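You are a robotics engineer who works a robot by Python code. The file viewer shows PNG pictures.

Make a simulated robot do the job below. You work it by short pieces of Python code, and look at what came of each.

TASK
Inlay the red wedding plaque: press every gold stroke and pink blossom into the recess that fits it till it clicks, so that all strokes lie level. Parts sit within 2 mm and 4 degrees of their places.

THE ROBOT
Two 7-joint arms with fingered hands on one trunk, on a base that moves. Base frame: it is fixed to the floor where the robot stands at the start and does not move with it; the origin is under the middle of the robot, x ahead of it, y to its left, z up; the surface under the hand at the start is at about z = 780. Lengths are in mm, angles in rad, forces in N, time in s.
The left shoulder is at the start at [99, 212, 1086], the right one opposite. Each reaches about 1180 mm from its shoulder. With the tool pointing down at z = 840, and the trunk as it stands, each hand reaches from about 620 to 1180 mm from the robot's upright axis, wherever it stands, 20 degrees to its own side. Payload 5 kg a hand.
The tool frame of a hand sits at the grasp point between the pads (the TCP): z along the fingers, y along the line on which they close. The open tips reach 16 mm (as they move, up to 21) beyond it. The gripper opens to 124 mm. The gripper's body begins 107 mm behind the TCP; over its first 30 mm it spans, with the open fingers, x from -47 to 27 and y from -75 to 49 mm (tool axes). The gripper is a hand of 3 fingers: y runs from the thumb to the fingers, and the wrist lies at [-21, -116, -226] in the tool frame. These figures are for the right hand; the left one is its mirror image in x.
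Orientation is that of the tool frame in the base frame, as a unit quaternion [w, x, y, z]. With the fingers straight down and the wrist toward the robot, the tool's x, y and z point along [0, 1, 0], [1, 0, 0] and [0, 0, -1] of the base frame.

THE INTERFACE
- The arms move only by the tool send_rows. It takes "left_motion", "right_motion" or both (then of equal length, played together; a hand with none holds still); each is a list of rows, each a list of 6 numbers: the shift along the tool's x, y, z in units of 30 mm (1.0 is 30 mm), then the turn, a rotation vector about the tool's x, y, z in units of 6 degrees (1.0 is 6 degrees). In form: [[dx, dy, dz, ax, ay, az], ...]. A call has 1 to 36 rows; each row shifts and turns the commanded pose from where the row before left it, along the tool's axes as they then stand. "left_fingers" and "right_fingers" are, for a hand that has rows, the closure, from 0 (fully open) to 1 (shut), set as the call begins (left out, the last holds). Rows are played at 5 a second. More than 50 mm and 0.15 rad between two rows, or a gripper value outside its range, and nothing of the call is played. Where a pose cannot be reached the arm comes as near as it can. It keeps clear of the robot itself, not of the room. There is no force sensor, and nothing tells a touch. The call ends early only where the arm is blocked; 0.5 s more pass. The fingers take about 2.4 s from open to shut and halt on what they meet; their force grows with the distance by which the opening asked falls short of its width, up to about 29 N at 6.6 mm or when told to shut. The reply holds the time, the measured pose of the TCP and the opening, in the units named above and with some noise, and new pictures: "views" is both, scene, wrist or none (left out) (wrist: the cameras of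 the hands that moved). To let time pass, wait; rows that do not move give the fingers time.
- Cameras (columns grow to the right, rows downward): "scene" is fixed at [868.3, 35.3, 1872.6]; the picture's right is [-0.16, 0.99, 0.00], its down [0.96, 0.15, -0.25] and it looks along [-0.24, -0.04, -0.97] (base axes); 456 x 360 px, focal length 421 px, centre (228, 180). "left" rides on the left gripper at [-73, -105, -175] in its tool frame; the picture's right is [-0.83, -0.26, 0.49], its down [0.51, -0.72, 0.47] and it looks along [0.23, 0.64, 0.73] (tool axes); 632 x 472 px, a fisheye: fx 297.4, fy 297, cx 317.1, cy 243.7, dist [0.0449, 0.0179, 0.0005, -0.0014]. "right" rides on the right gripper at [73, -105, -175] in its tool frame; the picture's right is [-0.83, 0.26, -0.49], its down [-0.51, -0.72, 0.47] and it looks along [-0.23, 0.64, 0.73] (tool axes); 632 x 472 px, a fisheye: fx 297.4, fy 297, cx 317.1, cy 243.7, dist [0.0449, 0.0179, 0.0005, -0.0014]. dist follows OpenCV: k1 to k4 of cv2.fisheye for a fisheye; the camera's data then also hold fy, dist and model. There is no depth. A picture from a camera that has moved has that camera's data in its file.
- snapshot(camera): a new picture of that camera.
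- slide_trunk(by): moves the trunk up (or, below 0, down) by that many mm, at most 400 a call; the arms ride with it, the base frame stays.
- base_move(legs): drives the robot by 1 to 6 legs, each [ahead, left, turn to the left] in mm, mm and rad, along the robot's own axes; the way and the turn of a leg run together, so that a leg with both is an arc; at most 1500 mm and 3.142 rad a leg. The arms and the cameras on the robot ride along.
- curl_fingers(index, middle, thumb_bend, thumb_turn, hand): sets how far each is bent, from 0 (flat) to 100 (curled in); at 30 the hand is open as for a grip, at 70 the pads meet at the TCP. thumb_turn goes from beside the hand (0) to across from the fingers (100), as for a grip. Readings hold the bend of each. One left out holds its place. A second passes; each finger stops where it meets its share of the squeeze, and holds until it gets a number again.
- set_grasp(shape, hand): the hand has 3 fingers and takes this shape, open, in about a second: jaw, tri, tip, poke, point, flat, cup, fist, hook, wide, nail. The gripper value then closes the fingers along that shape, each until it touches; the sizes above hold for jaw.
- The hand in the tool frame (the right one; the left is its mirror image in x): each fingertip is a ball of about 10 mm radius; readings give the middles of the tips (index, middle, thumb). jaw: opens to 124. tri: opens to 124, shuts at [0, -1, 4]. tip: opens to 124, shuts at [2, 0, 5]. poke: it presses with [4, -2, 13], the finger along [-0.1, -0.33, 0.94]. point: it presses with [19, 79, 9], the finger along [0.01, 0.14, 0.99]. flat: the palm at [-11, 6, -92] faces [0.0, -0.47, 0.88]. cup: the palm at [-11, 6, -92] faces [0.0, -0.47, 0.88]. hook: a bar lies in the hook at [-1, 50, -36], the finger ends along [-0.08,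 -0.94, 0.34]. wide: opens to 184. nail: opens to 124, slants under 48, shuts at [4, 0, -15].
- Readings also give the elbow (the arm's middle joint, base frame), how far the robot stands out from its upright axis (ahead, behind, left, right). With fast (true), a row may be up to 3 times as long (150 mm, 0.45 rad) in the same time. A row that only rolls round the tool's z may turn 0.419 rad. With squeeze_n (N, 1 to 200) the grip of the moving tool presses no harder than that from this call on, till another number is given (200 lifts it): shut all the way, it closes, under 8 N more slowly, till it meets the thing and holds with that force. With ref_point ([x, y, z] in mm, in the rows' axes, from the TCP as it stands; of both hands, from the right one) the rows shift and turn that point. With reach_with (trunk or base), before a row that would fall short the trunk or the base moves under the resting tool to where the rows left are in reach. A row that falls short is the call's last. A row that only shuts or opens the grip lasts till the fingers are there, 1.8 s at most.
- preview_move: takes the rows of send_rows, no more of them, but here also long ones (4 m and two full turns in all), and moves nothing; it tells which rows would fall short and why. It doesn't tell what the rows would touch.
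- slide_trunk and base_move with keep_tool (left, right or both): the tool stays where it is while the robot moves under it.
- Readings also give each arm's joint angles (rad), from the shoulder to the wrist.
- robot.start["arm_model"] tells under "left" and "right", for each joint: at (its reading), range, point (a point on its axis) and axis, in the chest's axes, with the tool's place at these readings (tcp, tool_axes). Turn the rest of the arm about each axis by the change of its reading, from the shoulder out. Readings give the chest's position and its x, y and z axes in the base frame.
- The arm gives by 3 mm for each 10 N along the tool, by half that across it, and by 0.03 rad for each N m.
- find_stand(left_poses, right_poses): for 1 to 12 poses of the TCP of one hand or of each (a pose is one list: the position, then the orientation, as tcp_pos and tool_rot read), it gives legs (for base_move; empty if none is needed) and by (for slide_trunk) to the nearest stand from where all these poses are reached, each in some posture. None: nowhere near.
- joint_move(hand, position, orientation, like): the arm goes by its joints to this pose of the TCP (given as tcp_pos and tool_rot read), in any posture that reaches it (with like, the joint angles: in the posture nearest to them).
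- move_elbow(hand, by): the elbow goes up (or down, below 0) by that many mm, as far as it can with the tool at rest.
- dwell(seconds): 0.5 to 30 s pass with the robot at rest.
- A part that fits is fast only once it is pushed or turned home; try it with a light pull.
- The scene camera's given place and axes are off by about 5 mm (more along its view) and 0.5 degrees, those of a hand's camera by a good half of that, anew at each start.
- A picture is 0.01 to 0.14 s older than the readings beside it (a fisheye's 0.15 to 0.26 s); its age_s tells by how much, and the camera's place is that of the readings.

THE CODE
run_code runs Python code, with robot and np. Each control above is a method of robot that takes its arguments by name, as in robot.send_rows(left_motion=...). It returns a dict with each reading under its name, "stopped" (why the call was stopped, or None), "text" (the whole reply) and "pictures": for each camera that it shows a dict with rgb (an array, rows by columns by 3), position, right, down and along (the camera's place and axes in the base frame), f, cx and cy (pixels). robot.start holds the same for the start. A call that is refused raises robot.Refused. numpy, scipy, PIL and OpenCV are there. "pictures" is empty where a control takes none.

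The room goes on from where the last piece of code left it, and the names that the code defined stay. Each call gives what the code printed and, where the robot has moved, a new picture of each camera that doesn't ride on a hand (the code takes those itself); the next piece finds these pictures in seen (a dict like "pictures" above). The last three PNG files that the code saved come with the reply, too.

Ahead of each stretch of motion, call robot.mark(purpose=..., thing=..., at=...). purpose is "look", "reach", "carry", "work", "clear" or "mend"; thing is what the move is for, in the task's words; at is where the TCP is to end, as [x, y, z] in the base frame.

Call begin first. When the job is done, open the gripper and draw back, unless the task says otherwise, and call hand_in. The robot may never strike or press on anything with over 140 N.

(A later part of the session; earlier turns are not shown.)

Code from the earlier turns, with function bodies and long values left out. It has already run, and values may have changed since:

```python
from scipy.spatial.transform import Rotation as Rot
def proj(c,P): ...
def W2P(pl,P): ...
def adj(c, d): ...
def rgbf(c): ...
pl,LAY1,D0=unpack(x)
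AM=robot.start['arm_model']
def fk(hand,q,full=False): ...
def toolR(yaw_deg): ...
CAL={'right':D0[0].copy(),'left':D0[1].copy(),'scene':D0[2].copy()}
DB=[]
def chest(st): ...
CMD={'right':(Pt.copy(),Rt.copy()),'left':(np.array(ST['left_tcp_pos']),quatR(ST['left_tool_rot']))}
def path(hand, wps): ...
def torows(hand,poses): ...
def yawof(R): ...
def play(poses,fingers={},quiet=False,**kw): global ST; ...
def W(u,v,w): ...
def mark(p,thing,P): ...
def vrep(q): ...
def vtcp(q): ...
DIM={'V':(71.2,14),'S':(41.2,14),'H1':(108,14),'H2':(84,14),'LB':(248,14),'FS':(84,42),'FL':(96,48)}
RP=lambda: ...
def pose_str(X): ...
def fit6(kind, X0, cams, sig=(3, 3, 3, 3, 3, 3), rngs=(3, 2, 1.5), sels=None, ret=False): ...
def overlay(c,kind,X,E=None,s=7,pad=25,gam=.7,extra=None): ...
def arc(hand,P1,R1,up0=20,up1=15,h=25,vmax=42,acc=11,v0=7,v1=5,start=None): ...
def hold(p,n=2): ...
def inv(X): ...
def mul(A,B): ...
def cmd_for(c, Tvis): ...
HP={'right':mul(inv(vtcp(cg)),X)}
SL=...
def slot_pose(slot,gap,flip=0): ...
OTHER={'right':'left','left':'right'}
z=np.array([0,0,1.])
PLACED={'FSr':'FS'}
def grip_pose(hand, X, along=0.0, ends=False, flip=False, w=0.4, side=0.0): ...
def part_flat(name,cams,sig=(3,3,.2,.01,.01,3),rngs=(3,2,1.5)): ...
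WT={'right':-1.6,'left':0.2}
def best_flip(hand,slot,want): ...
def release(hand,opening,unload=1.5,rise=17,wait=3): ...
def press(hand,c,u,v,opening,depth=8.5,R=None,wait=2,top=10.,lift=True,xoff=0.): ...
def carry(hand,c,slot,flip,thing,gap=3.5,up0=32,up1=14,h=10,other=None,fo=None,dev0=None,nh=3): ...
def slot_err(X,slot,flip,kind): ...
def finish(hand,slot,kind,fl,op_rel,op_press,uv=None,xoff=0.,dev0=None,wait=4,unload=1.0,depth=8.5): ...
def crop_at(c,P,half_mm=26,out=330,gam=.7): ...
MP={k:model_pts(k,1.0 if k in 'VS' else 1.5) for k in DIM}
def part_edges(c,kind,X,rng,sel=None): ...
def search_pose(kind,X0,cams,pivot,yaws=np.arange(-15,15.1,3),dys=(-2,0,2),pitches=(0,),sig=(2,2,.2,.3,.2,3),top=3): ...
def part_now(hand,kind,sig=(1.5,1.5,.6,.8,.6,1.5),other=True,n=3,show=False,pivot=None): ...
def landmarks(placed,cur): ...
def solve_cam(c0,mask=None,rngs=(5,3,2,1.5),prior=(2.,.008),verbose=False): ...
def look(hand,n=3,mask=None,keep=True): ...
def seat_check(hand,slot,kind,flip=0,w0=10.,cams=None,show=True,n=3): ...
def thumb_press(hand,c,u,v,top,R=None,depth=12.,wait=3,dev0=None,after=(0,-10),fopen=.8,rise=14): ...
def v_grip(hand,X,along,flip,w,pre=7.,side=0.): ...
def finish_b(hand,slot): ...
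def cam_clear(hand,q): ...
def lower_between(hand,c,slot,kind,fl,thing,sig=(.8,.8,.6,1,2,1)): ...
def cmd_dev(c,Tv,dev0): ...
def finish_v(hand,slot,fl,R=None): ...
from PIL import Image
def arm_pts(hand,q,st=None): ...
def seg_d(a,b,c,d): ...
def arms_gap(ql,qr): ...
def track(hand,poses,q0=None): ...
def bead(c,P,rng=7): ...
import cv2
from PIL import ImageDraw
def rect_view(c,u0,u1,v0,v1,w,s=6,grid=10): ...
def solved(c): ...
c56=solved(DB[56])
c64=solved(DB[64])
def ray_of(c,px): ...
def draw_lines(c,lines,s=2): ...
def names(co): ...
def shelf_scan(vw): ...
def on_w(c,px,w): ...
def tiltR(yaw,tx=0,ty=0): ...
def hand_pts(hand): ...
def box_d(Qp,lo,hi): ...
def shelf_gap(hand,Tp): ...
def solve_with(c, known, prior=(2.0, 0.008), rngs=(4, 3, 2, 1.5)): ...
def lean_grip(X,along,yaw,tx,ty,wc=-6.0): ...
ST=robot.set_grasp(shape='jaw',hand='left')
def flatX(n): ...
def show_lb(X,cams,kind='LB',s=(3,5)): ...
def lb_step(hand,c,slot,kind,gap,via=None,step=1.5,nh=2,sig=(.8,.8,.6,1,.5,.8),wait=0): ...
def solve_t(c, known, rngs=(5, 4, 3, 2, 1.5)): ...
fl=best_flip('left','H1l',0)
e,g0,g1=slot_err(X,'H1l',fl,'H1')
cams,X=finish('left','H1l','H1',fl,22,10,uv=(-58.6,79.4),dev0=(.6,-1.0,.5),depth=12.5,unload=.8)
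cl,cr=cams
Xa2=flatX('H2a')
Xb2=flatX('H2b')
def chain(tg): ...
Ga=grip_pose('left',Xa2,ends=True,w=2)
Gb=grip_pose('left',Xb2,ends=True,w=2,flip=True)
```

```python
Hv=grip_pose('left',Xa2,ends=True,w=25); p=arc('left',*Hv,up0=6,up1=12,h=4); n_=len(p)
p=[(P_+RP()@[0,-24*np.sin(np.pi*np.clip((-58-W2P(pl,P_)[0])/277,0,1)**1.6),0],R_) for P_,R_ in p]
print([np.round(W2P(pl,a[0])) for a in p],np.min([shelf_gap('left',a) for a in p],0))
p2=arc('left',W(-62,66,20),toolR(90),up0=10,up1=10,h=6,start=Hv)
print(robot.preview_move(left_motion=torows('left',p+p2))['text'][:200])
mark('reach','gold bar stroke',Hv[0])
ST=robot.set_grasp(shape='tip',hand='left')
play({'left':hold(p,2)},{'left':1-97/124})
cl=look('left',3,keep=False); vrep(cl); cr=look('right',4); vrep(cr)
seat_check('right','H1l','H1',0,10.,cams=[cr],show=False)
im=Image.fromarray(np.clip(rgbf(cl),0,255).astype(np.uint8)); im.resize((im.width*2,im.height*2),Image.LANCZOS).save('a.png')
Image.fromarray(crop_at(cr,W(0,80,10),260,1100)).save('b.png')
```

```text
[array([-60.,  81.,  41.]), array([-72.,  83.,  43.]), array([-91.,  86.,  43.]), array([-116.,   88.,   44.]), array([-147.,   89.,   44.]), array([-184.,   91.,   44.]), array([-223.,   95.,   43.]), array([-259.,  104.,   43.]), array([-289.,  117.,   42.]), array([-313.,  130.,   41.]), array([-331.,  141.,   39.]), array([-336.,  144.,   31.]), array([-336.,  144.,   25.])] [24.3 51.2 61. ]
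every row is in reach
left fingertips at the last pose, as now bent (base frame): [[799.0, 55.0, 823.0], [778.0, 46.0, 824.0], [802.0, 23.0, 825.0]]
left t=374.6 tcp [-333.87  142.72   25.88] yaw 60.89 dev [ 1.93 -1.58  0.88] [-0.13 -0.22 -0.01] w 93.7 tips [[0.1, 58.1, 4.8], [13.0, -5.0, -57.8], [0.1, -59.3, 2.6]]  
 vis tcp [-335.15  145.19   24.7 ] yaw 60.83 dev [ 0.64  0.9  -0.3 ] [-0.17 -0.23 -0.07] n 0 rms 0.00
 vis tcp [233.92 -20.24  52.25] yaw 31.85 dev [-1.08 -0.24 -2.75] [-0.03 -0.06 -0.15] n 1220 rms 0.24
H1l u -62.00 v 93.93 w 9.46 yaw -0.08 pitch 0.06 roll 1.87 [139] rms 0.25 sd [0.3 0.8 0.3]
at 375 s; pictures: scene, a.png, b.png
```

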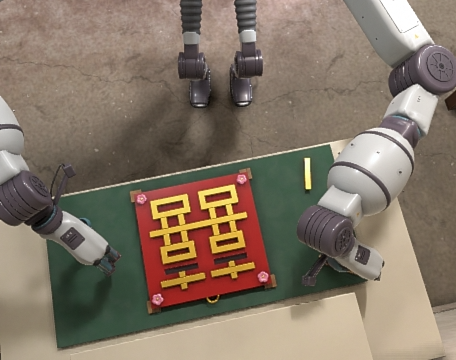

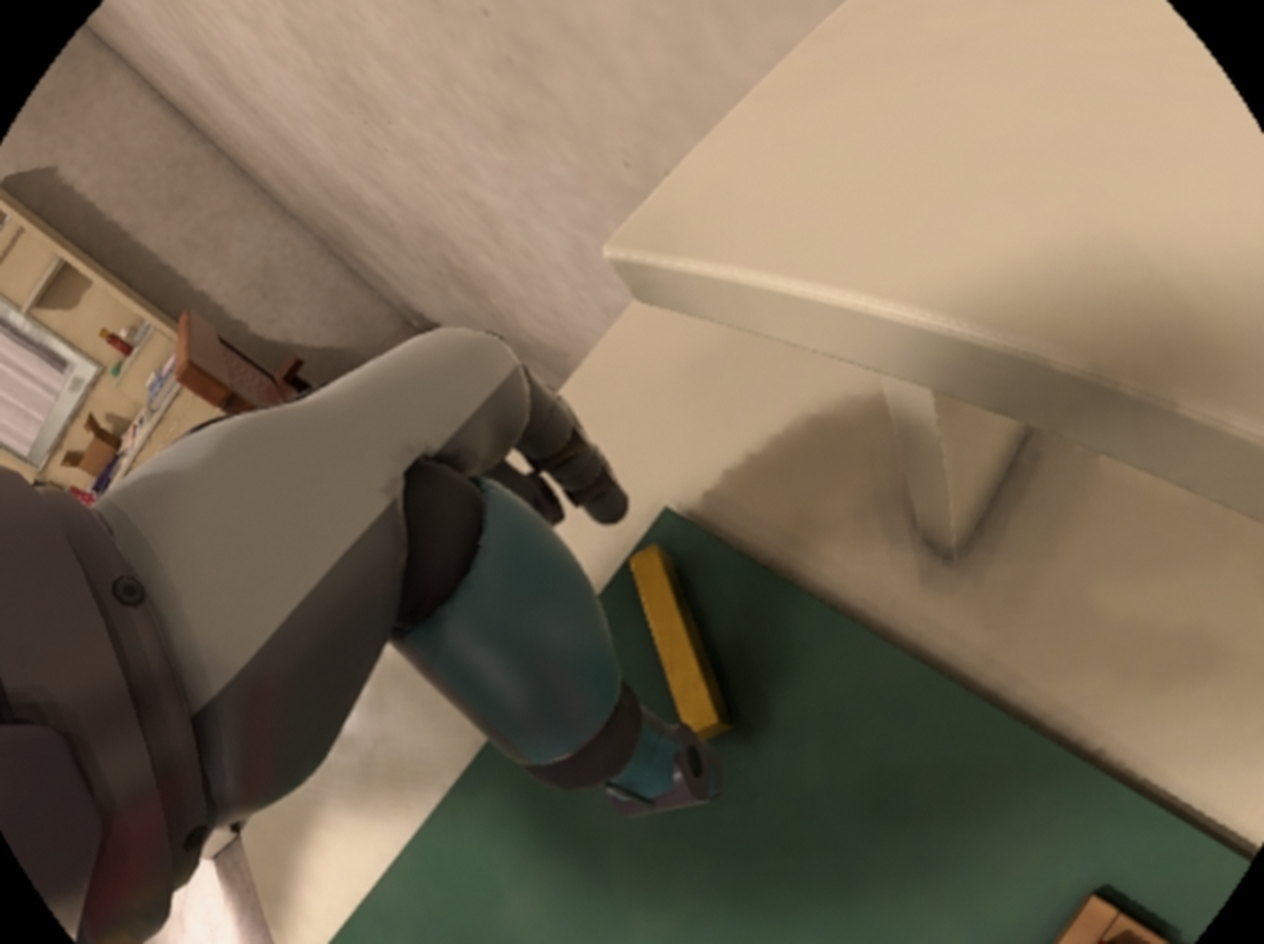

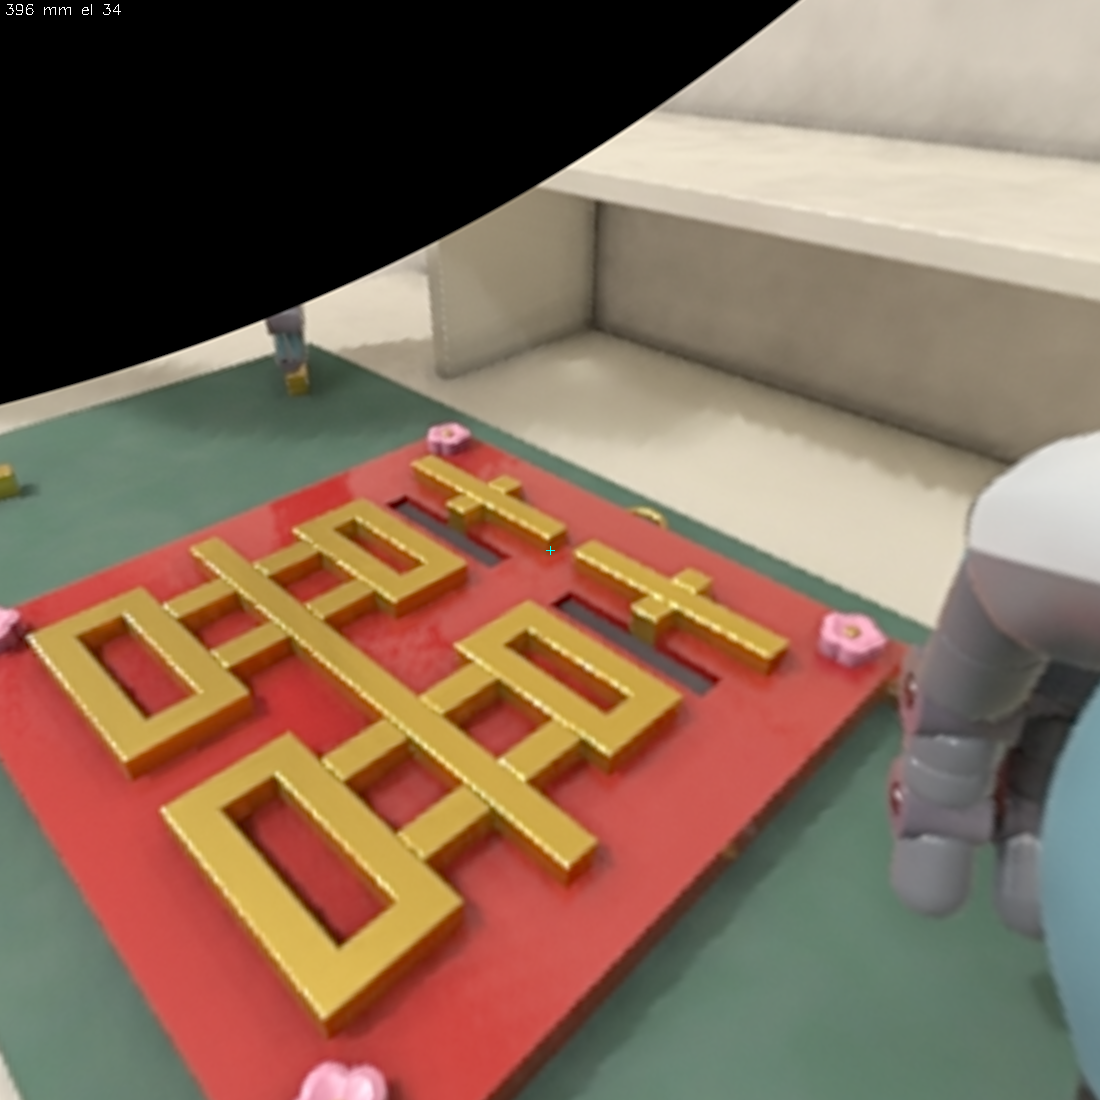

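```python
Xa2,inf=part_flat('H2a',[c56,c64,solved(DB[-20]) if False else c56]) if False else (flatX('H2a'),None)
cl=solve_t(cl,[('H2',Xa2)]); vrep(cl)
Tv=grip_pose('left',Xa2,ends=True,w=WT['left']+2.0)
Tc=cmd_for(cl,(Tv[0]+1.0*z,Tv[1])); print(W2P(pl,Tv[0]),W2P(pl,Tc[0]))
assert cl['nfit']>90 and np.linalg.norm(cl['dd'][:3])<5
play({'left':hold(path('left',[(Tc[0]+12*z,Tc[1],7),(Tc[0]+5*z,Tc[1],4),(Tc[0],Tc[1],2.6)]),2)})
cl=solve_t(look('left',3,keep=False),[('H2',Xa2)]); vrep(cl); print(ST['left_fingertips'])
Image.fromarray(overlay(cl,'H2',Xa2,part_edges(cl,'H2',Xa2,2),s=5)).save('a.png')
```

```text
vis tcp [-334.7   143.73   25.7 ] yaw 60.83 dev [ 1.1  -0.56  0.7 ] [-0.17 -0.23 -0.07] n 166 rms 0.22
[-335.8   144.29    1.7 ] [-336.89  144.85    2.  ]
left t=376.3 tcp [-334.88  143.73    2.18] yaw 60.78 dev [ 2.01 -1.12  0.18] [-0.04  0.1  -0.2 ] w 93.7 tips [[0.1, 58.1, 4.8], [13.0, -5.0, -57.8], [0.1, -59.3, 2.6]]  
 vis tcp [-335.08  144.01    3.22] yaw 60.77 dev [ 1.82 -0.84  1.22] [ 0.12  0.09 -0.2 ] n 149 rms 0.22
[[0.1, 58.1, 4.8], [13.0, -5.0, -57.8], [0.1, -59.3, 2.6]]
at 376 s; pictures: scene, a.png
```

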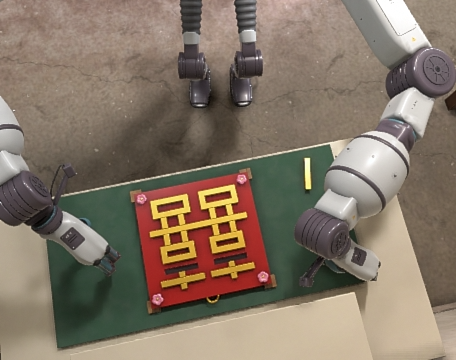

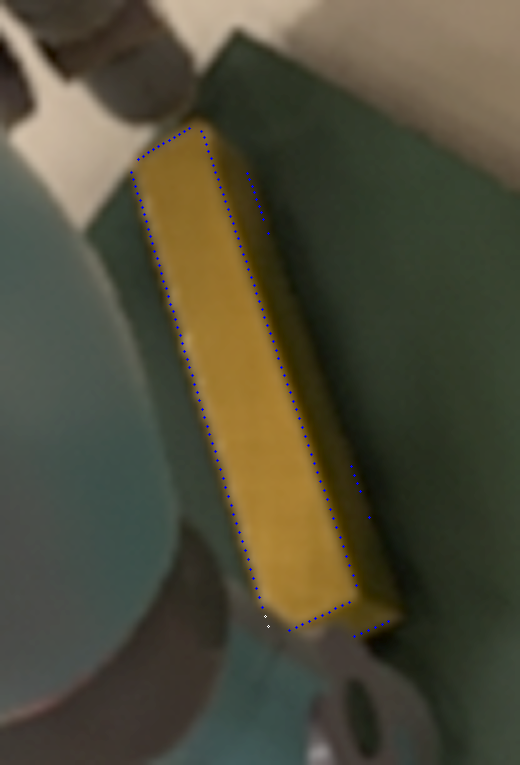

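```python
Pc_,Rc_=CMD['left']; Tn=(Pc_+RP()@[-.2,0,-1.0],Rc_)
play({'left':[Tn]*3},{'left':1.0},squeeze_n=16)
c_=look('left',4,keep=False); vrep(c_)
# camera: readings' axes, place from the previous solution plus the commanded step
cl_prev=cl; raw=c_['raw']; c0=adj(raw,CAL['left']); Tt=vtcp(dict(c0,raw=raw)); want=vtcp(cl_prev)[0]+RP()@[-.2,0,-1.4]
cl=dict(c0); cl['position']=c0['position']+(want-Tt[0]); cl['raw']=raw; cl['nfit']=0; cl['rms']=0; vrep(cl)
X,inf=search_pose('H2',Xa2,[cl],np.zeros(3),yaws=np.arange(-4,4.1,1),dys=(-2,0,2),sig=(2,2,.6,1.5,.5,3))
HP['left']=mul(inv(vtcp(cl)),X); print(pose_str(X),inf['n'],inf['rms'],HP['left'][0])
Image.fromarray(overlay(cl,'H2',X,inf['E'][0],s=5)).save('a.png')
fl=best_flip('left','H2l',90); Tv=mul(slot_pose('H2l',14,fl),inv(HP['left'])); print(fl,yawof(Tv[1]),W2P(pl,Tv[0]))
p=arc('left',*Tv,up0=36,up1=10,h=6); print([np.round(W2P(pl,a[0])) for a in p],[shelf_gap('left',a) for a in p])
```

```text
left t=377.4 tcp [-335.31  144.      0.28] yaw 60.78 dev [ 1.78 -0.85 -0.72] [ 0.07 -0.02 -0.2 ] w 78.5 tips [[-0.2, 48.6, 5.5], [13.3, -4.9, -60.5], [0.0, -49.8, 4.8]]  
 vis tcp [-335.76  143.08    1.12] yaw 60.94 dev [ 1.34 -1.77  0.12] [ 0.09  0.08 -0.03] n 0 rms 0.00
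 vis tcp [-335.27  144.02    1.82] yaw 60.94 dev [ 1.82 -0.84  0.82] [ 0.09  0.08 -0.03] n 0 rms 0.00
u -335.82 v 144.23 w -2.69 yaw -28.96 pitch -0.09 roll 0.85 [169] 0.09730926425412421 [0.05 0.57 4.51]
0 89.89534550048506 [-61.41  66.24  34.  ]
[array([-337.,  145.,    8.]), array([-337.,  145.,   21.]), array([-336.,  144.,   39.]), array([-312.,  138.,   43.]), array([-282.,  129.,   45.]), array([-247.,  119.,   47.]), array([-209.,  108.,   47.]), array([-172.,   98.,   48.]), array([-137.,   88.,   48.]), array([-109.,   80.,   47.]), array([-86.,  73.,  47.]), array([-68.,  68.,  46.]), array([-61.,  66.,  40.]), array([-61.,  66.,  34.])] [(np.float64(31.6), np.float64(63.8), 48), (np.float64(31.7), np.float64(63.8), 57), (np.float64(31.2), np.float64(63.5), 70), (np.float64(30.5), np.float64(56.3), 73), (np.float64(26.8), np.float64(57.4), 76), (np.float64(32.7), np.float64(54.1), 78), (np.float64(45.7), np.float64(64.1), 81), (np.float64(58.9), np.float64(84.7), 83), (np.float64(71.2), np.float64(111.9), 85), (np.float64(81.7), np.float64(137.4), 86), (np.float64(90.2), np.float64(158.8), 86), (np.float64(95.7), np.float64(175.2), 85), (np.float64(97.5), np.float64(182.1), 80), (np.float64(97.2), np.float64(182.1), 76)]
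at 377 s; pictures: scene, a.png
```

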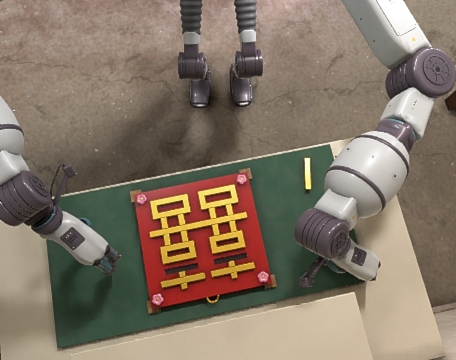

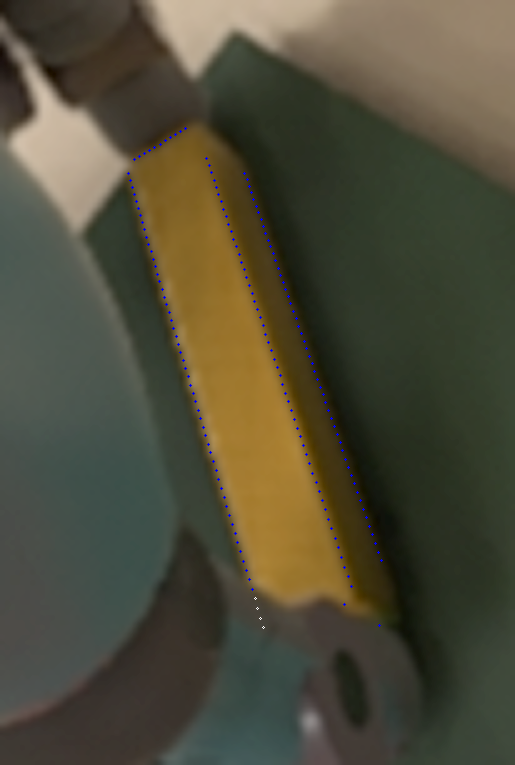

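```python
CUR={'H2l':'H2'}
carry('left',cl,'H2l',fl,'gold bar stroke',gap=14,up0=36,up1=10,h=6,dev0=(.8,-.8,.5),nh=3)
cl,X,cams=part_now('left','H2',sig=(1.5,1.5,1.5,2,1,1.5)); print('  corner err %.2f, gap %.2f..%.2f'%slot_err(X,'H2l',fl,'H2')); show_lb(X,cams,'H2',(5,7)); print(HP['left'][0],ST['left_joint angles'])
```

```text
left t=380.7 tcp [-59.33  66.64  35.08] yaw 89.78 dev [ 2.89 -0.4   1.57] [-0.1  -0.04 -0.15] w 77.0 tips [[-0.2, 48.6, 5.5], [13.8, -3.1, -70.4], [0.0, -49.8, 4.8]]  
 vis tcp [-61.17  64.51  33.2 ] yaw 89.81 dev [ 1.04 -2.54 -0.3 ] [-0.12  0.13 -0.12] n 326 rms 0.22
 part u -59.22 v 65.11 w 29.86 yaw -0.30 pitch -0.43 roll 2.51 gap 14.36 [162, 135] rms 0.17 slip [2.53 0.76 1.16] [ 2.63 -0.26 -0.21] sd [0.34 0.06 0.13 0.55 0.29 0.16]
  corner err 2.94, gap 13.75..15.00
[-0.69 -1.95  3.32] [2.347, 0.042, -1.915, 0.976, 1.564, -1.944, 2.571]
at 381 s; pictures: scene, a.png, b.png
```

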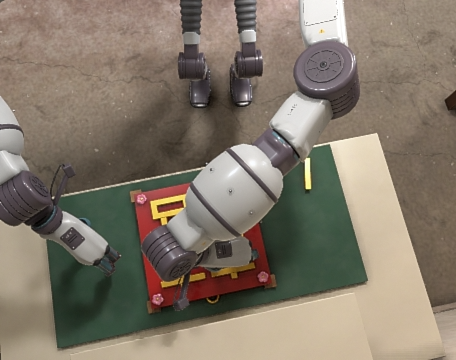

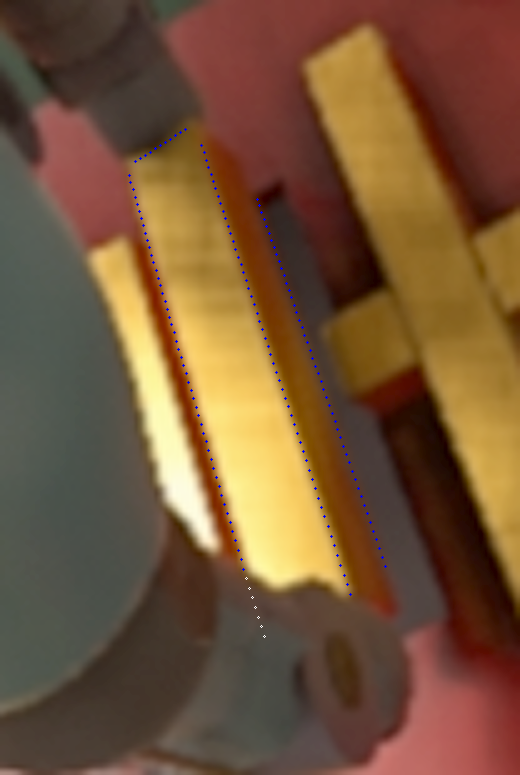

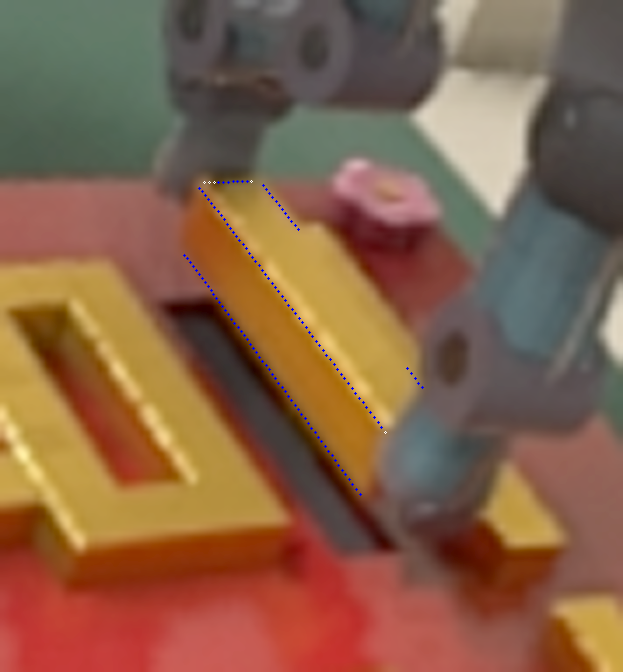

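```python
def wire(c,kind,X,ctr,half=30,size=800,col='cyan'):
    # perspective-free zoom around ctr with the part's box drawn in
    p0=proj(c,ctr); sc=np.linalg.norm(proj(c,ctr+c['right']*1.)-p0); s=size/(2*half*sc)
    M=np.array([[1/s,0,p0[0]-size/2/s],[0,1/s,p0[1]-size/2/s]]); im=cv2.warpAffine(np.clip(rgbf(c),0,255).astype(np.uint8),M,(size,size),flags=cv2.INTER_CUBIC|cv2.WARP_INVERSE_MAP)
    im=Image.fromarray(im); d=ImageDraw.Draw(im); l,w=DIM[kind]; Cn=np.array([[a*l/2,b*w/2,zz] for a in (-1,1) for b in (-1,1) for zz in (.3,-15.5)])
    for i in range(8):
        for j in range(i+1,8):
            if (np.abs(Cn[i]-Cn[j])>1e-6).sum()==1:
                n=int(np.linalg.norm(Cn[i]-Cn[j])/1.5)+2; Pp=X[0]+(Cn[i]+(Cn[j]-Cn[i])*np.linspace(0,1,n)[:,None])@X[1].T; q=(proj(c,Pp)-p0)*s+size/2
                for x,y in q: d.ellipse([x-1,y-1,x+1,y+1],fill=col)
    return np.array(im)
cl=look('left',8,keep=False); cr=look('right',8,keep=False); vrep(cl)
e0=X[0]+X[1]@[-42,0,-8]; e1=X[0]+X[1]@[42,0,-8]
Image.fromarray(np.vstack([np.hstack([wire(c_,'H2',X,e_,22,600) for e_ in (e0,e1)]) for c_ in (cr,cl)])).save('a.png')
```

```text
vis tcp [-61.16  64.51  33.19] yaw 89.80 dev [ 1.05 -2.53 -0.32] [-0.1   0.15 -0.12] n 338 rms 0.23
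at 381 s; pictures: a.png
```

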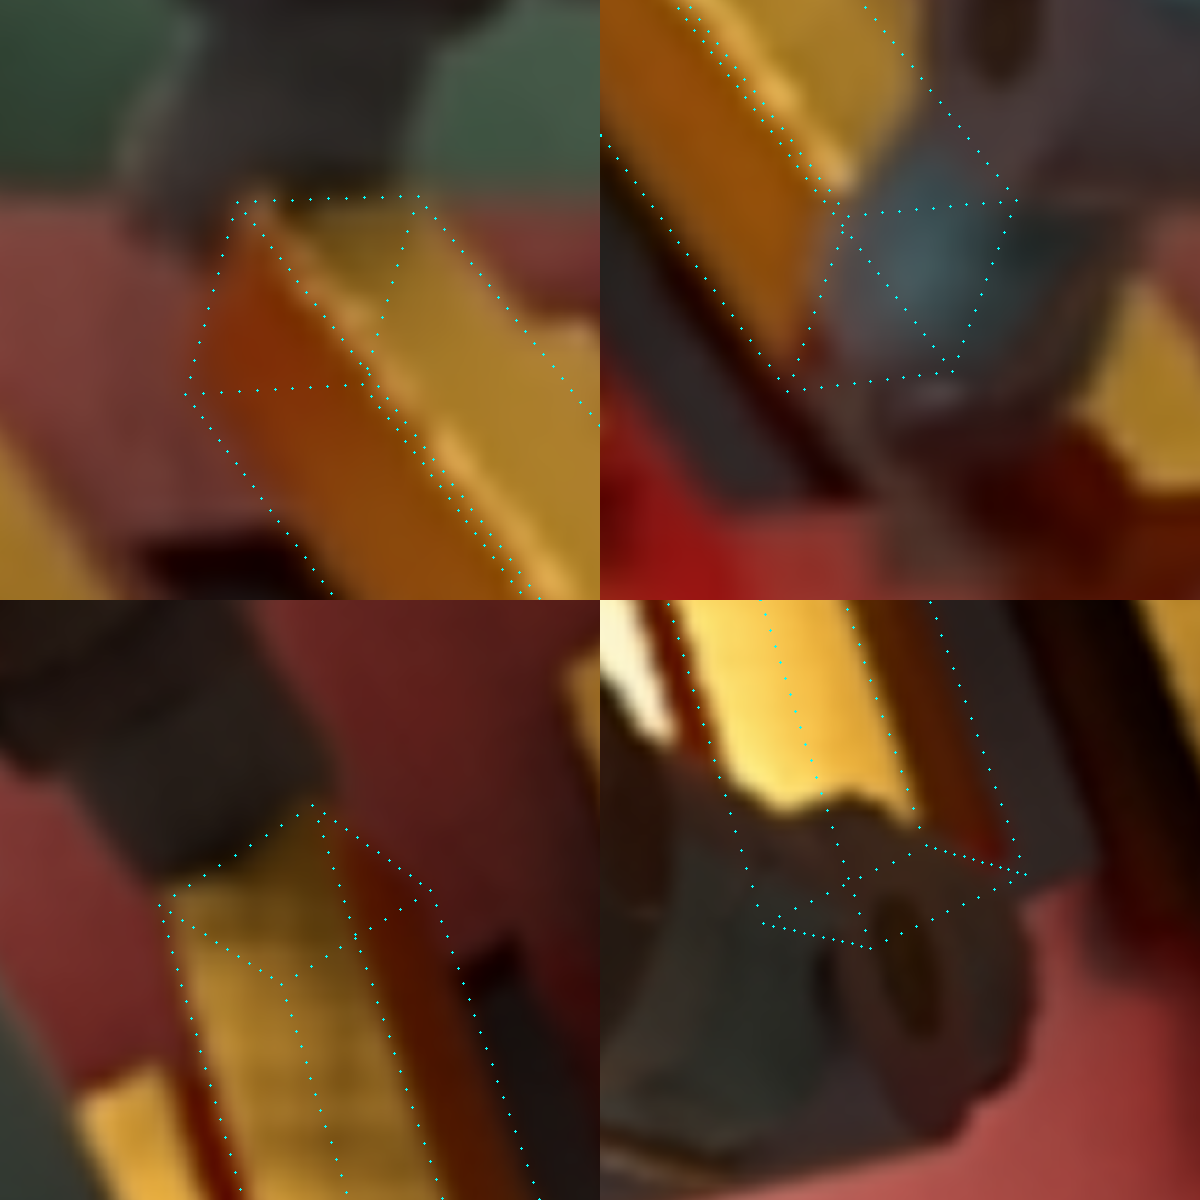

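```python
SELH=np.abs(MP['H2']['T'][:,0])>.9
def h2_now(hand,slot,sig=(.05,.8,.8,1.5,.8,.8),n=4):
    c=look(hand,n,keep=False); o=look(OTHER[hand],n,keep=False); cams=[c,o]; T=vtcp(c); Xp=mul(T,HP[hand])
    X,inf=fit6('H2',Xp,cams,sig,sels=[SELH,SELH]); HP[hand]=mul(inv(T),X); D=mul(inv(Xp),X); vrep(c)
    print(' part',pose_str(X),inf['n'],'rms %.2f'%inf['rms'],'slip',D[0],np.degrees(Rot.from_matrix(D[1]).as_rotvec()),'sd',inf['sd']); print('  corner err %.2f, gap %.2f..%.2f'%slot_err(X,slot,fl,'H2'))
    e0=X[0]+X[1]@[-42,0,-8]; e1=X[0]+X[1]@[42,0,-8]
    Image.fromarray(np.vstack([np.hstack([wire(c_,'H2',X,e_,22,500) for e_ in (e0,X[0]-8*z,e1)]) for c_ in cams])).save('a.png')
    return c,X,cams
def h2_step(hand,c,slot,gap,via=None,wait=0,step=1.5,bias=(0,0,0)):
    b=RP()@np.array(bias,float); Tb=cmd_for(c,mul(slot_pose(slot,gap,fl),inv(HP[hand]))); Tb=(Tb[0]+b,Tb[1])
    if via is None: p=path(hand,[(Tb[0],Tb[1],step,.03)])
    else:
        Ta=(Tb[0]+(via-gap)*z,Tb[1]); n=max(2,int(np.ceil((via-gap)/step)))
        p=hold(path(hand,[(Ta[0],Ta[1],3,.03)]),wait)+[(Ta[0]+(Tb[0]-Ta[0])*(i+1)/n,Tb[1]) for i in range(n)]
    play({hand:hold(p,2)},quiet=True); return h2_now(hand,slot)
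HP['left']=(np.array([HP['left'][0][0],-0.7,HP['left'][0][2]]),HP['left'][1])
cl,X,cams=h2_now('left','H2l')
mark('work','gold bar stroke into its recess',CMD['left'][0]-16*z)
cl,X,cams=h2_step('left',cl,'H2l',11.8,bias=(0,-.4,0))
```

```text
vis tcp [-61.16  64.52  33.19] yaw 89.80 dev [ 1.05 -2.53 -0.31] [-0.11  0.15 -0.12] n 338 rms 0.23
 part u -60.47 v 65.15 w 29.91 yaw -0.31 pitch -0.30 roll 3.00 [150, 129] rms 0.15 slip [-0.    0.03  0.05] [ 0.5   0.11 -0.01] sd [0.05 0.07 0.12 0.54 0.28 0.16]
  corner err 1.65, gap 13.84..15.02
 vis tcp [-62.55  65.16  30.95] yaw 90.34 dev [ 1.17 -2.6   0.02] [ 0.24 -0.    0.12] n 359 rms 0.31
 part u -61.89 v 65.73 w 28.01 yaw 0.14 pitch 0.32 roll 1.04 [123, 128] rms 0.13 slip [0.   0.08 0.38] [ 0.78  0.05 -0.11] sd [0.05 0.07 0.12 0.64 0.27 0.16]
  corner err 0.19, gap 12.16..12.88
at 382 s; pictures: scene, a.png
```

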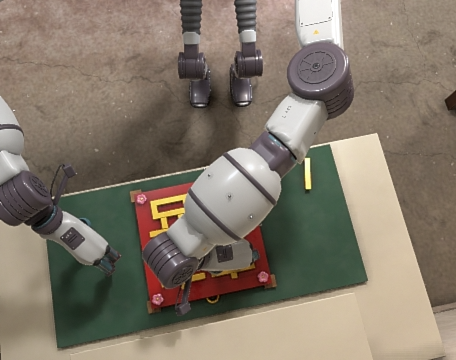

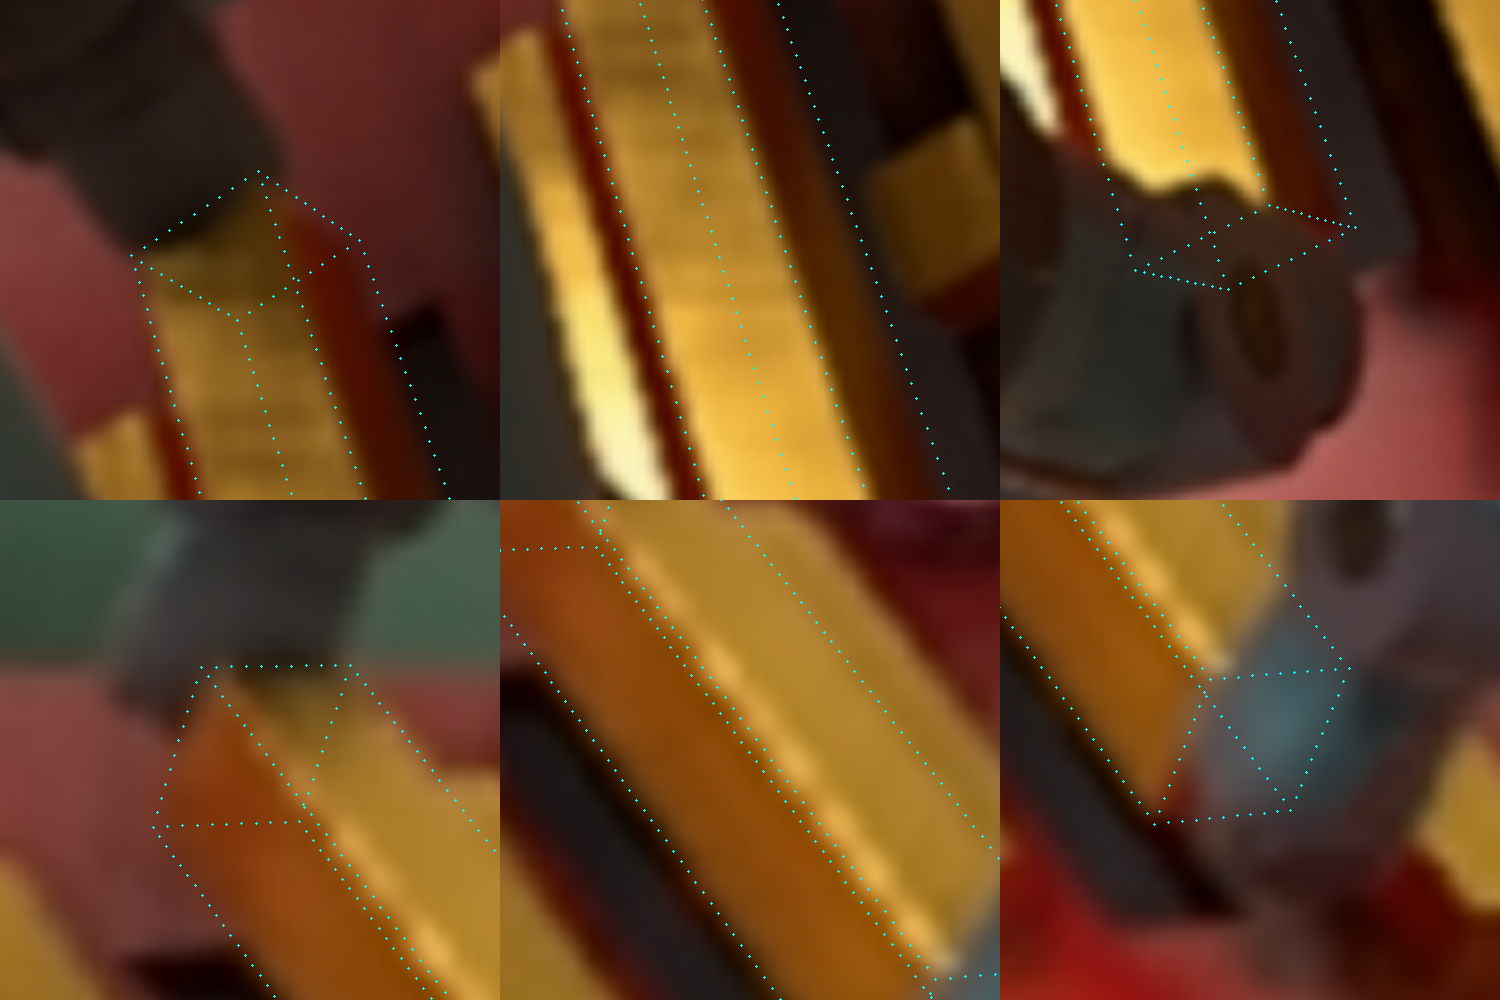

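```python
Pc_,Rc_=CMD['left']
play({'left':hold(path('left',[(Pc_+RP()@[0,-.35,-1.5],Rc_,1.6),(Pc_+RP()@[0,-.35,-4.5],Rc_,1.6),(Pc_+RP()@[0,-.2,-11.0],Rc_,1.7)]),2)},quiet=True)
cl,X,cams=h2_now('left','H2l'); e,g0,g1=slot_err(X,'H2l',fl,'H2')
if e<0.9 and g1<3.5:
    cl,X,cams=h2_step('left',cl,'H2l',-2.0,via=min(.6,(g0+g1)/2),wait=0 if e<.5 else 1)
```

```text
vis tcp [-62.96  65.39  19.81] yaw 90.36 dev [ 0.76 -2.17 -0.12] [0.14 0.05 0.14] n 366 rms 0.29
 part u -62.29 v 65.77 w 17.11 yaw -0.33 pitch 0.35 roll 1.46 [121, 152] rms 0.13 slip [-0.   -0.18  0.25] [ 0.5   0.1  -0.49] sd [0.05 0.06 0.11 0.62 0.26 0.16]
  corner err 0.43, gap 1.19..2.05
 vis tcp [-63.28  65.56  16.95] yaw 90.33 dev [ 0.16 -2.39  0.63] [-0.24  0.03 -0.2 ] n 374 rms 0.29
 part u -62.59 v 66.14 w 14.24 yaw -0.07 pitch -0.15 roll 1.18 [106, 94] rms 0.10 slip [-0.    0.27 -0.02] [1.3  0.2  0.27] sd [0.05 0.07 0.11 0.65 0.27 0.17]
  corner err 0.55, gap -1.51..-1.00
at 385 s; pictures: scene, a.png
```

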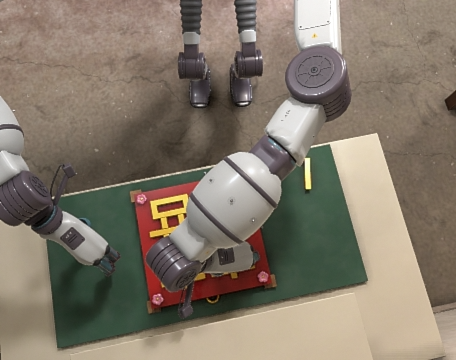

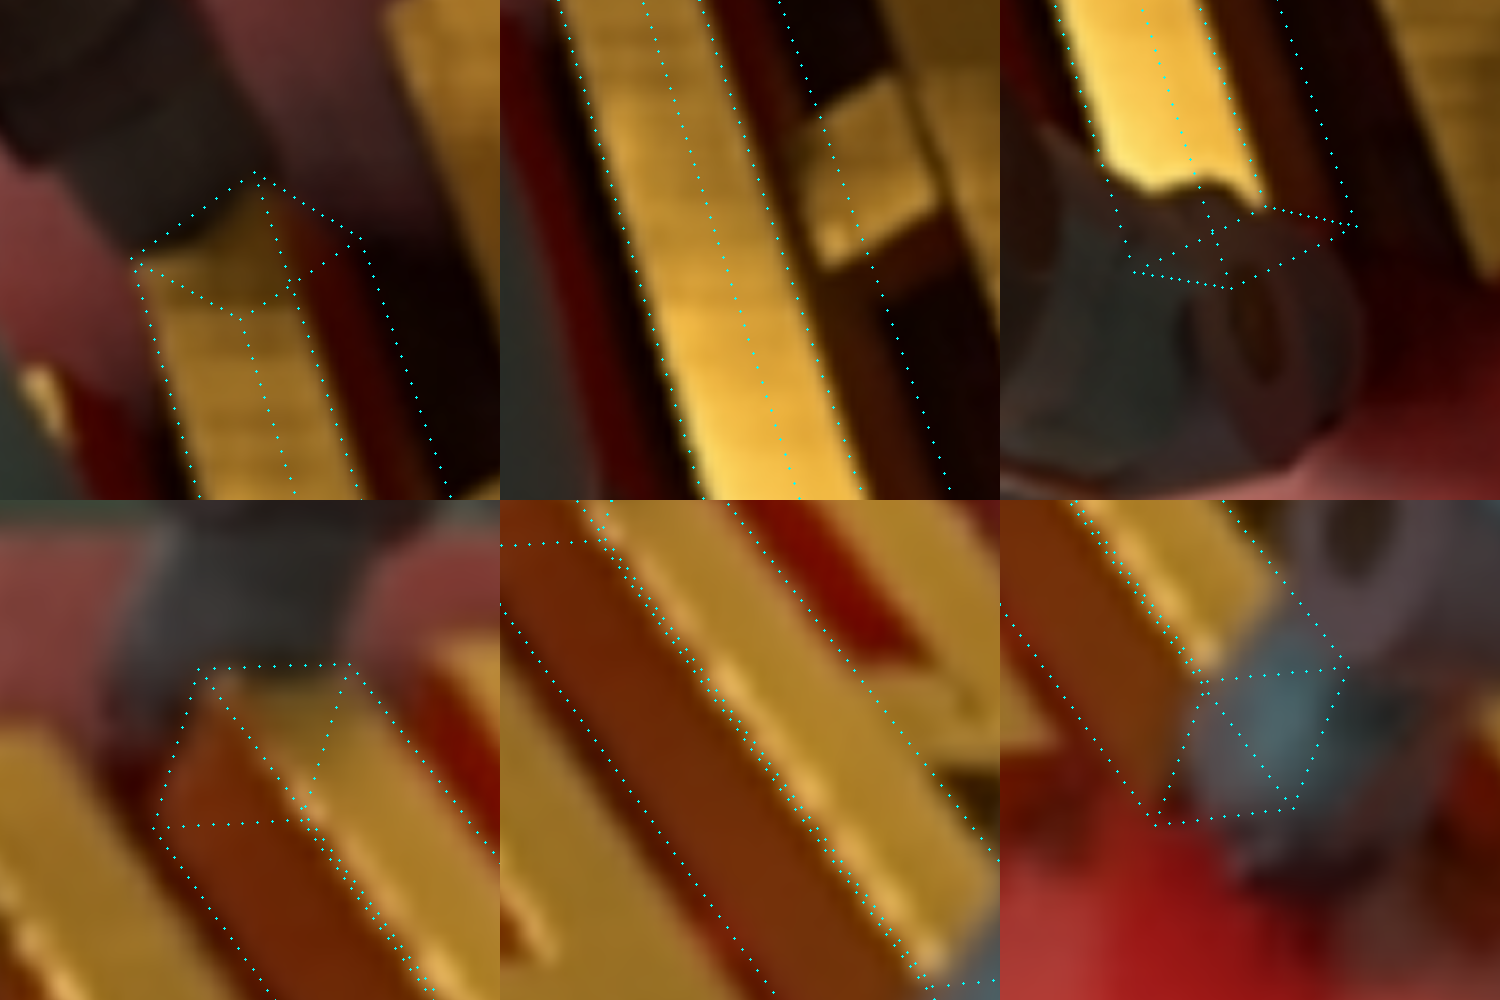

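```python
def h2_seat(hand,slot,w0,n=3):
    c=look(hand,n,keep=False); o=look(OTHER[hand],n,keep=False); return seat_check(hand,slot,'H2',fl,w0,cams=[c,o])
def finish_h2(hand,slot,du,dev0):
    release(hand,92,unload=1.0)
    cams,X=h2_seat(hand,slot,10.7); e,g0,g1=slot_err(X,slot,fl,'H2')
    if g1>-3.5 or e>1.4: print('NOT IN',e,g0,g1); return cams,X
    c=cams[0]; c['dev0']=np.array(dev0,float); u,v=SL[slot][:2]; mark('work','press gold bar stroke home',W(u,v,27))
    press(hand,c,u+du,v,9,wait=8,xoff=2.,depth=12.5)
    return h2_seat(hand,slot,10.)
cams,X=finish_h2('left','H2l',6,(.6,-2.2,.2))
```

```text
left t=386.7 tcp [-62.61  66.7   35.28] yaw 90.28 dev [ 0.82 -1.26  0.96] [-0.28 -0.1  -0.26] w 91.7 tips [[-0.2, 55.6, 4.7], [12.9, -4.7, -56.6], [-0.7, -57.2, 4.1]]  
H2l u -61.94 v 65.68 w 10.84 yaw 0.21 pitch -0.10 roll 2.85 [92, 112] rms 0.20 sd [0.13 0.68 0.24]
left t=391.0 tcp [-56.89  65.73  34.88] yaw 90.59 dev [ 0.19 -0.57 -0.62] [-0.15  0.09 -0.16] w 6.3 tips [[-2.6, 13.7, 6.5], [12.9, -4.7, -56.6], [0.4, -16.2, 3.5]]  
H2l u -62.20 v 65.61 w 9.70 yaw 0.13 pitch -0.10 roll 1.56 [71, 116] rms 0.31 sd [0.15 0.82 0.26]
at 391 s; pictures: scene, a.png, b.png
```

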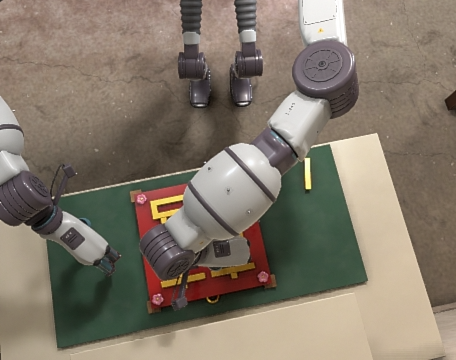

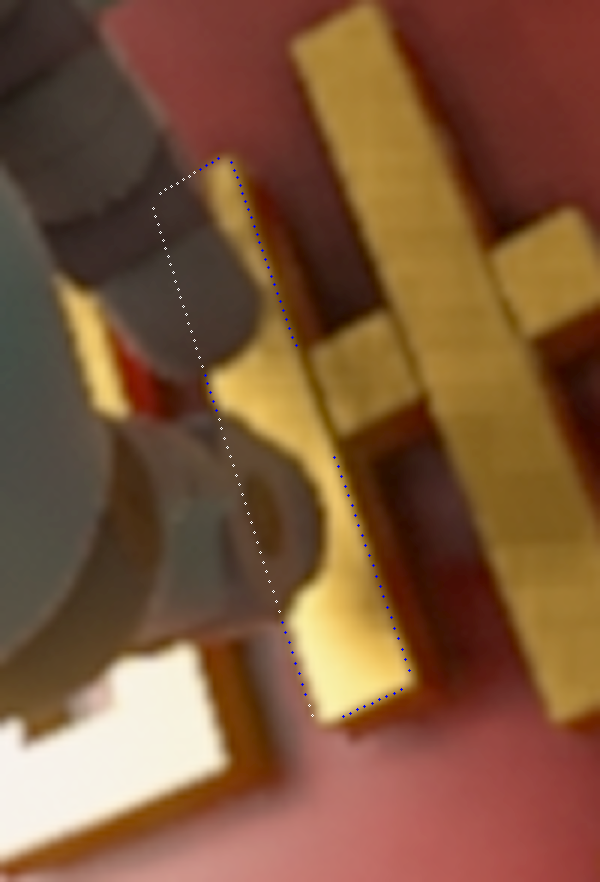

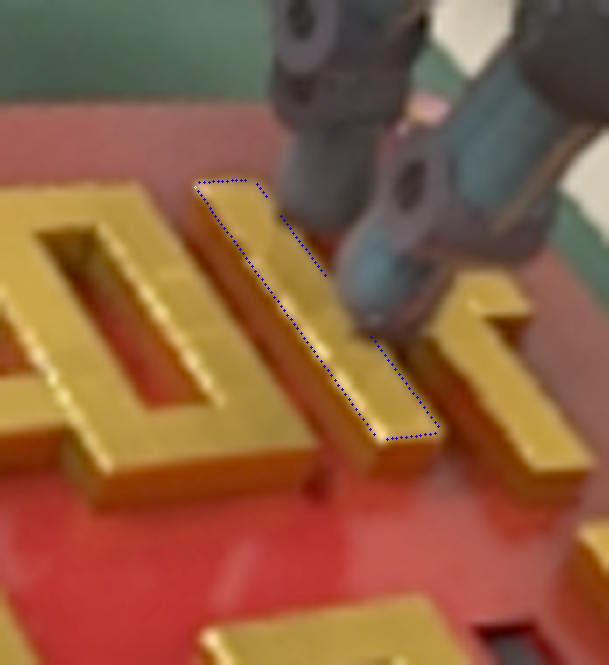

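```python
PLACED['H2l']='H2'; CUR={}
Xb2=flatX('H2b'); Hv=grip_pose('left',Xb2,ends=True,w=25,flip=True); p=arc('left',*Hv,up0=7,up1=12,h=5); print(yawof(Hv[1]),[np.round(W2P(pl,a[0])) for a in p])
mark('reach','last gold bar stroke',Hv[0])
play({'left':hold(p,2)},{'left':1-97/124})
cl=look('left',3); vrep(cl); cr=look('right',4); vrep(cr)
seat_check('right','H2l','H2',0,10.,cams=[cr,cl],show=False)
Xb2,inf=part_flat('H2b',[cl])
Tv=grip_pose('left',Xb2,ends=True,w=WT['left']+1.8,flip=True)
Tc=cmd_for(cl,(Tv[0]+.5*z,Tv[1])); assert inf['n'][0]>80 and inf['rms']<.4
play({'left':hold(path('left',[(Tc[0]+12*z,Tc[1],7),(Tc[0]+5*z,Tc[1],4),(Tc[0],Tc[1],2.6)]),2)})
cl=look('left',3,keep=False); vrep(cl); print(W2P(pl,Tv[0]))
Image.fromarray(overlay(cl,'H2',Xb2,part_edges(cl,'H2',Xb2,2),s=5)).save('a.png')
```

```text
-12.260539663560195 [array([-57.,  66.,  43.]), array([-66.,  60.,  44.]), array([-82.,  49.,  45.]), array([-101.,   35.,   45.]), array([-121.,   21.,   46.]), array([-143.,    6.,   46.]), array([-165.,   -9.,   46.]), array([-187.,  -25.,   45.]), array([-209.,  -40.,   45.]), array([-230.,  -55.,   45.]), array([-251.,  -70.,   44.]), array([-271.,  -84.,   43.]), array([-289.,  -97.,   41.]), array([-303., -106.,   39.]), array([-306., -108.,   31.]), array([-306., -108.,   25.])]
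left t=394.7 tcp [-303.39 -108.68   23.98] yaw -12.15 dev [ 2.22 -0.62 -1.02] [ 0.17 -0.15  0.11] w 97.6 tips [[-0.3, 58.2, 5.4], [12.9, -4.7, -56.6], [0.1, -58.7, 4.1]]  
 vis tcp [-304.31 -108.25   24.81] yaw -12.35 dev [ 1.3  -0.19 -0.19] [ 0.27 -0.08 -0.09] n 1133 rms 0.22
 vis tcp [234.32 -20.43  52.36] yaw 31.82 dev [-0.68 -0.43 -2.64] [-0.03 -0.07 -0.18] n 1244 rms 0.24
H2l u -62.03 v 65.91 w 9.63 yaw 0.01 pitch -0.36 roll 2.21 [119, 115] rms 0.15 sd [0.18 0.65 0.26]
H2b u -305.82 v -108.32 w -2.53 yaw 77.68 pitch -0.00 roll 0.00 [171] rms 0.14
left t=396.4 tcp [-304.79 -109.01    3.08] yaw -12.15 dev [ 2.22 -1.37  0.88] [-0.13 -0.19  0.07] w 97.6 tips [[-0.3, 58.2, 5.4], [12.9, -4.7, -56.6], [0.1, -58.7, 4.1]]  
 vis tcp [-305.1  -107.99    3.16] yaw -12.25 dev [ 1.91 -0.35  0.97] [-0.06 -0.24 -0.03] n 1060 rms 0.22
[-305.71 -107.83    1.5 ]
at 396 s; pictures: scene, a.png
```

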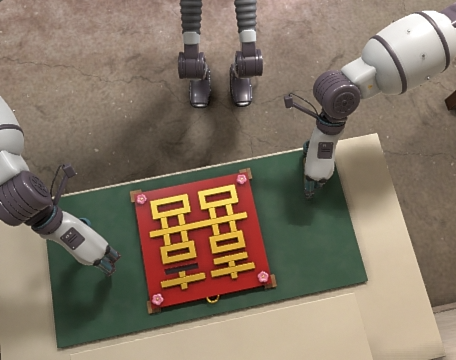

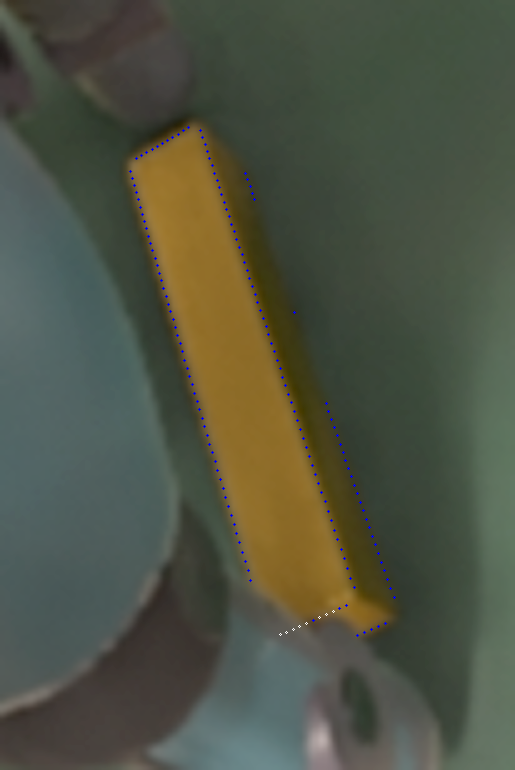

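```python
Pc_,Rc_=CMD['left']; Tn=(Pc_+RP()@[-.5,0,-1.1],Rc_)
play({'left':[Tn]*3},{'left':1.0},squeeze_n=16)
cl=look('left',4,keep=False); vrep(cl)
X,inf=search_pose('H2',Xb2,[cl],np.zeros(3),yaws=np.arange(-4,4.1,1),dys=(-2,0,2),sig=(2,2,.2,.5,.2,3))
HP['left']=mul(inv(vtcp(cl)),X); print(pose_str(X),inf['n'],inf['rms'],HP['left'][0],ST['left_fingertips'])
e0=X[0]+X[1]@[-42,0,-8]; e1=X[0]+X[1]@[42,0,-8]
Image.fromarray(np.hstack([wire(cl,'H2',X,e_,22,600) for e_ in (e0,e1)])).save('a.png')
fl=best_flip('left','H2r',-90); Tv=mul(slot_pose('H2r',14,fl),inv(HP['left'])); print(fl,yawof(Tv[1]),W2P(pl,Tv[0]))
p=arc('left',*Tv,up0=37,up1=10,h=6); qs=track('left',p); print([np.round(W2P(pl,a[0])) for a in p],np.min([shelf_gap('left',a) for a in p],0),arms_gap(qs[-1],np.array(ST['right_joint angles'])))
```

```text
left t=397.5 tcp [-305.32 -108.71    1.18] yaw -12.15 dev [ 2.19 -1.06  0.08] [-0.13 -0.19  0.07] w 80.9 tips [[0.5, 50.3, 5.1], [12.9, -4.7, -56.6], [0.3, -51.3, 4.4]]  
 vis tcp [-306.09 -107.97    0.95] yaw -12.27 dev [ 1.42 -0.32 -0.15] [-0.06 -0.25 -0.05] n 1047 rms 0.23
u -305.86 v -108.33 w -2.57 yaw 77.69 pitch 0.01 roll -0.01 [140] 0.13655925692457319 [-0.28 -0.31  3.52] [[0.5, 50.3, 5.1], [12.9, -4.7, -56.6], [0.3, -51.3, 4.4]]
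0 -89.96768238914267 [62.3  66.4  33.02]
[array([-308., -108.,    8.]), array([-308., -108.,   21.]), array([-307., -107.,   39.]), array([-286.,  -98.,   42.]), array([-258.,  -84.,   44.]), array([-224.,  -69.,   45.]), array([-188.,  -52.,   46.]), array([-152.,  -35.,   47.]), array([-116.,  -18.,   47.]), array([-80.,  -1.,  47.]), array([-44.,  16.,  47.]), array([-11.,  32.,  47.]), array([17., 45., 46.]), array([39., 56., 45.]), array([56., 63., 44.]), array([62., 66., 39.]), array([62., 66., 33.])] [ 72.9 205.3 209. ] (np.float64(113.65578152541272), 3, 3)
at 397 s; pictures: scene, a.png
```

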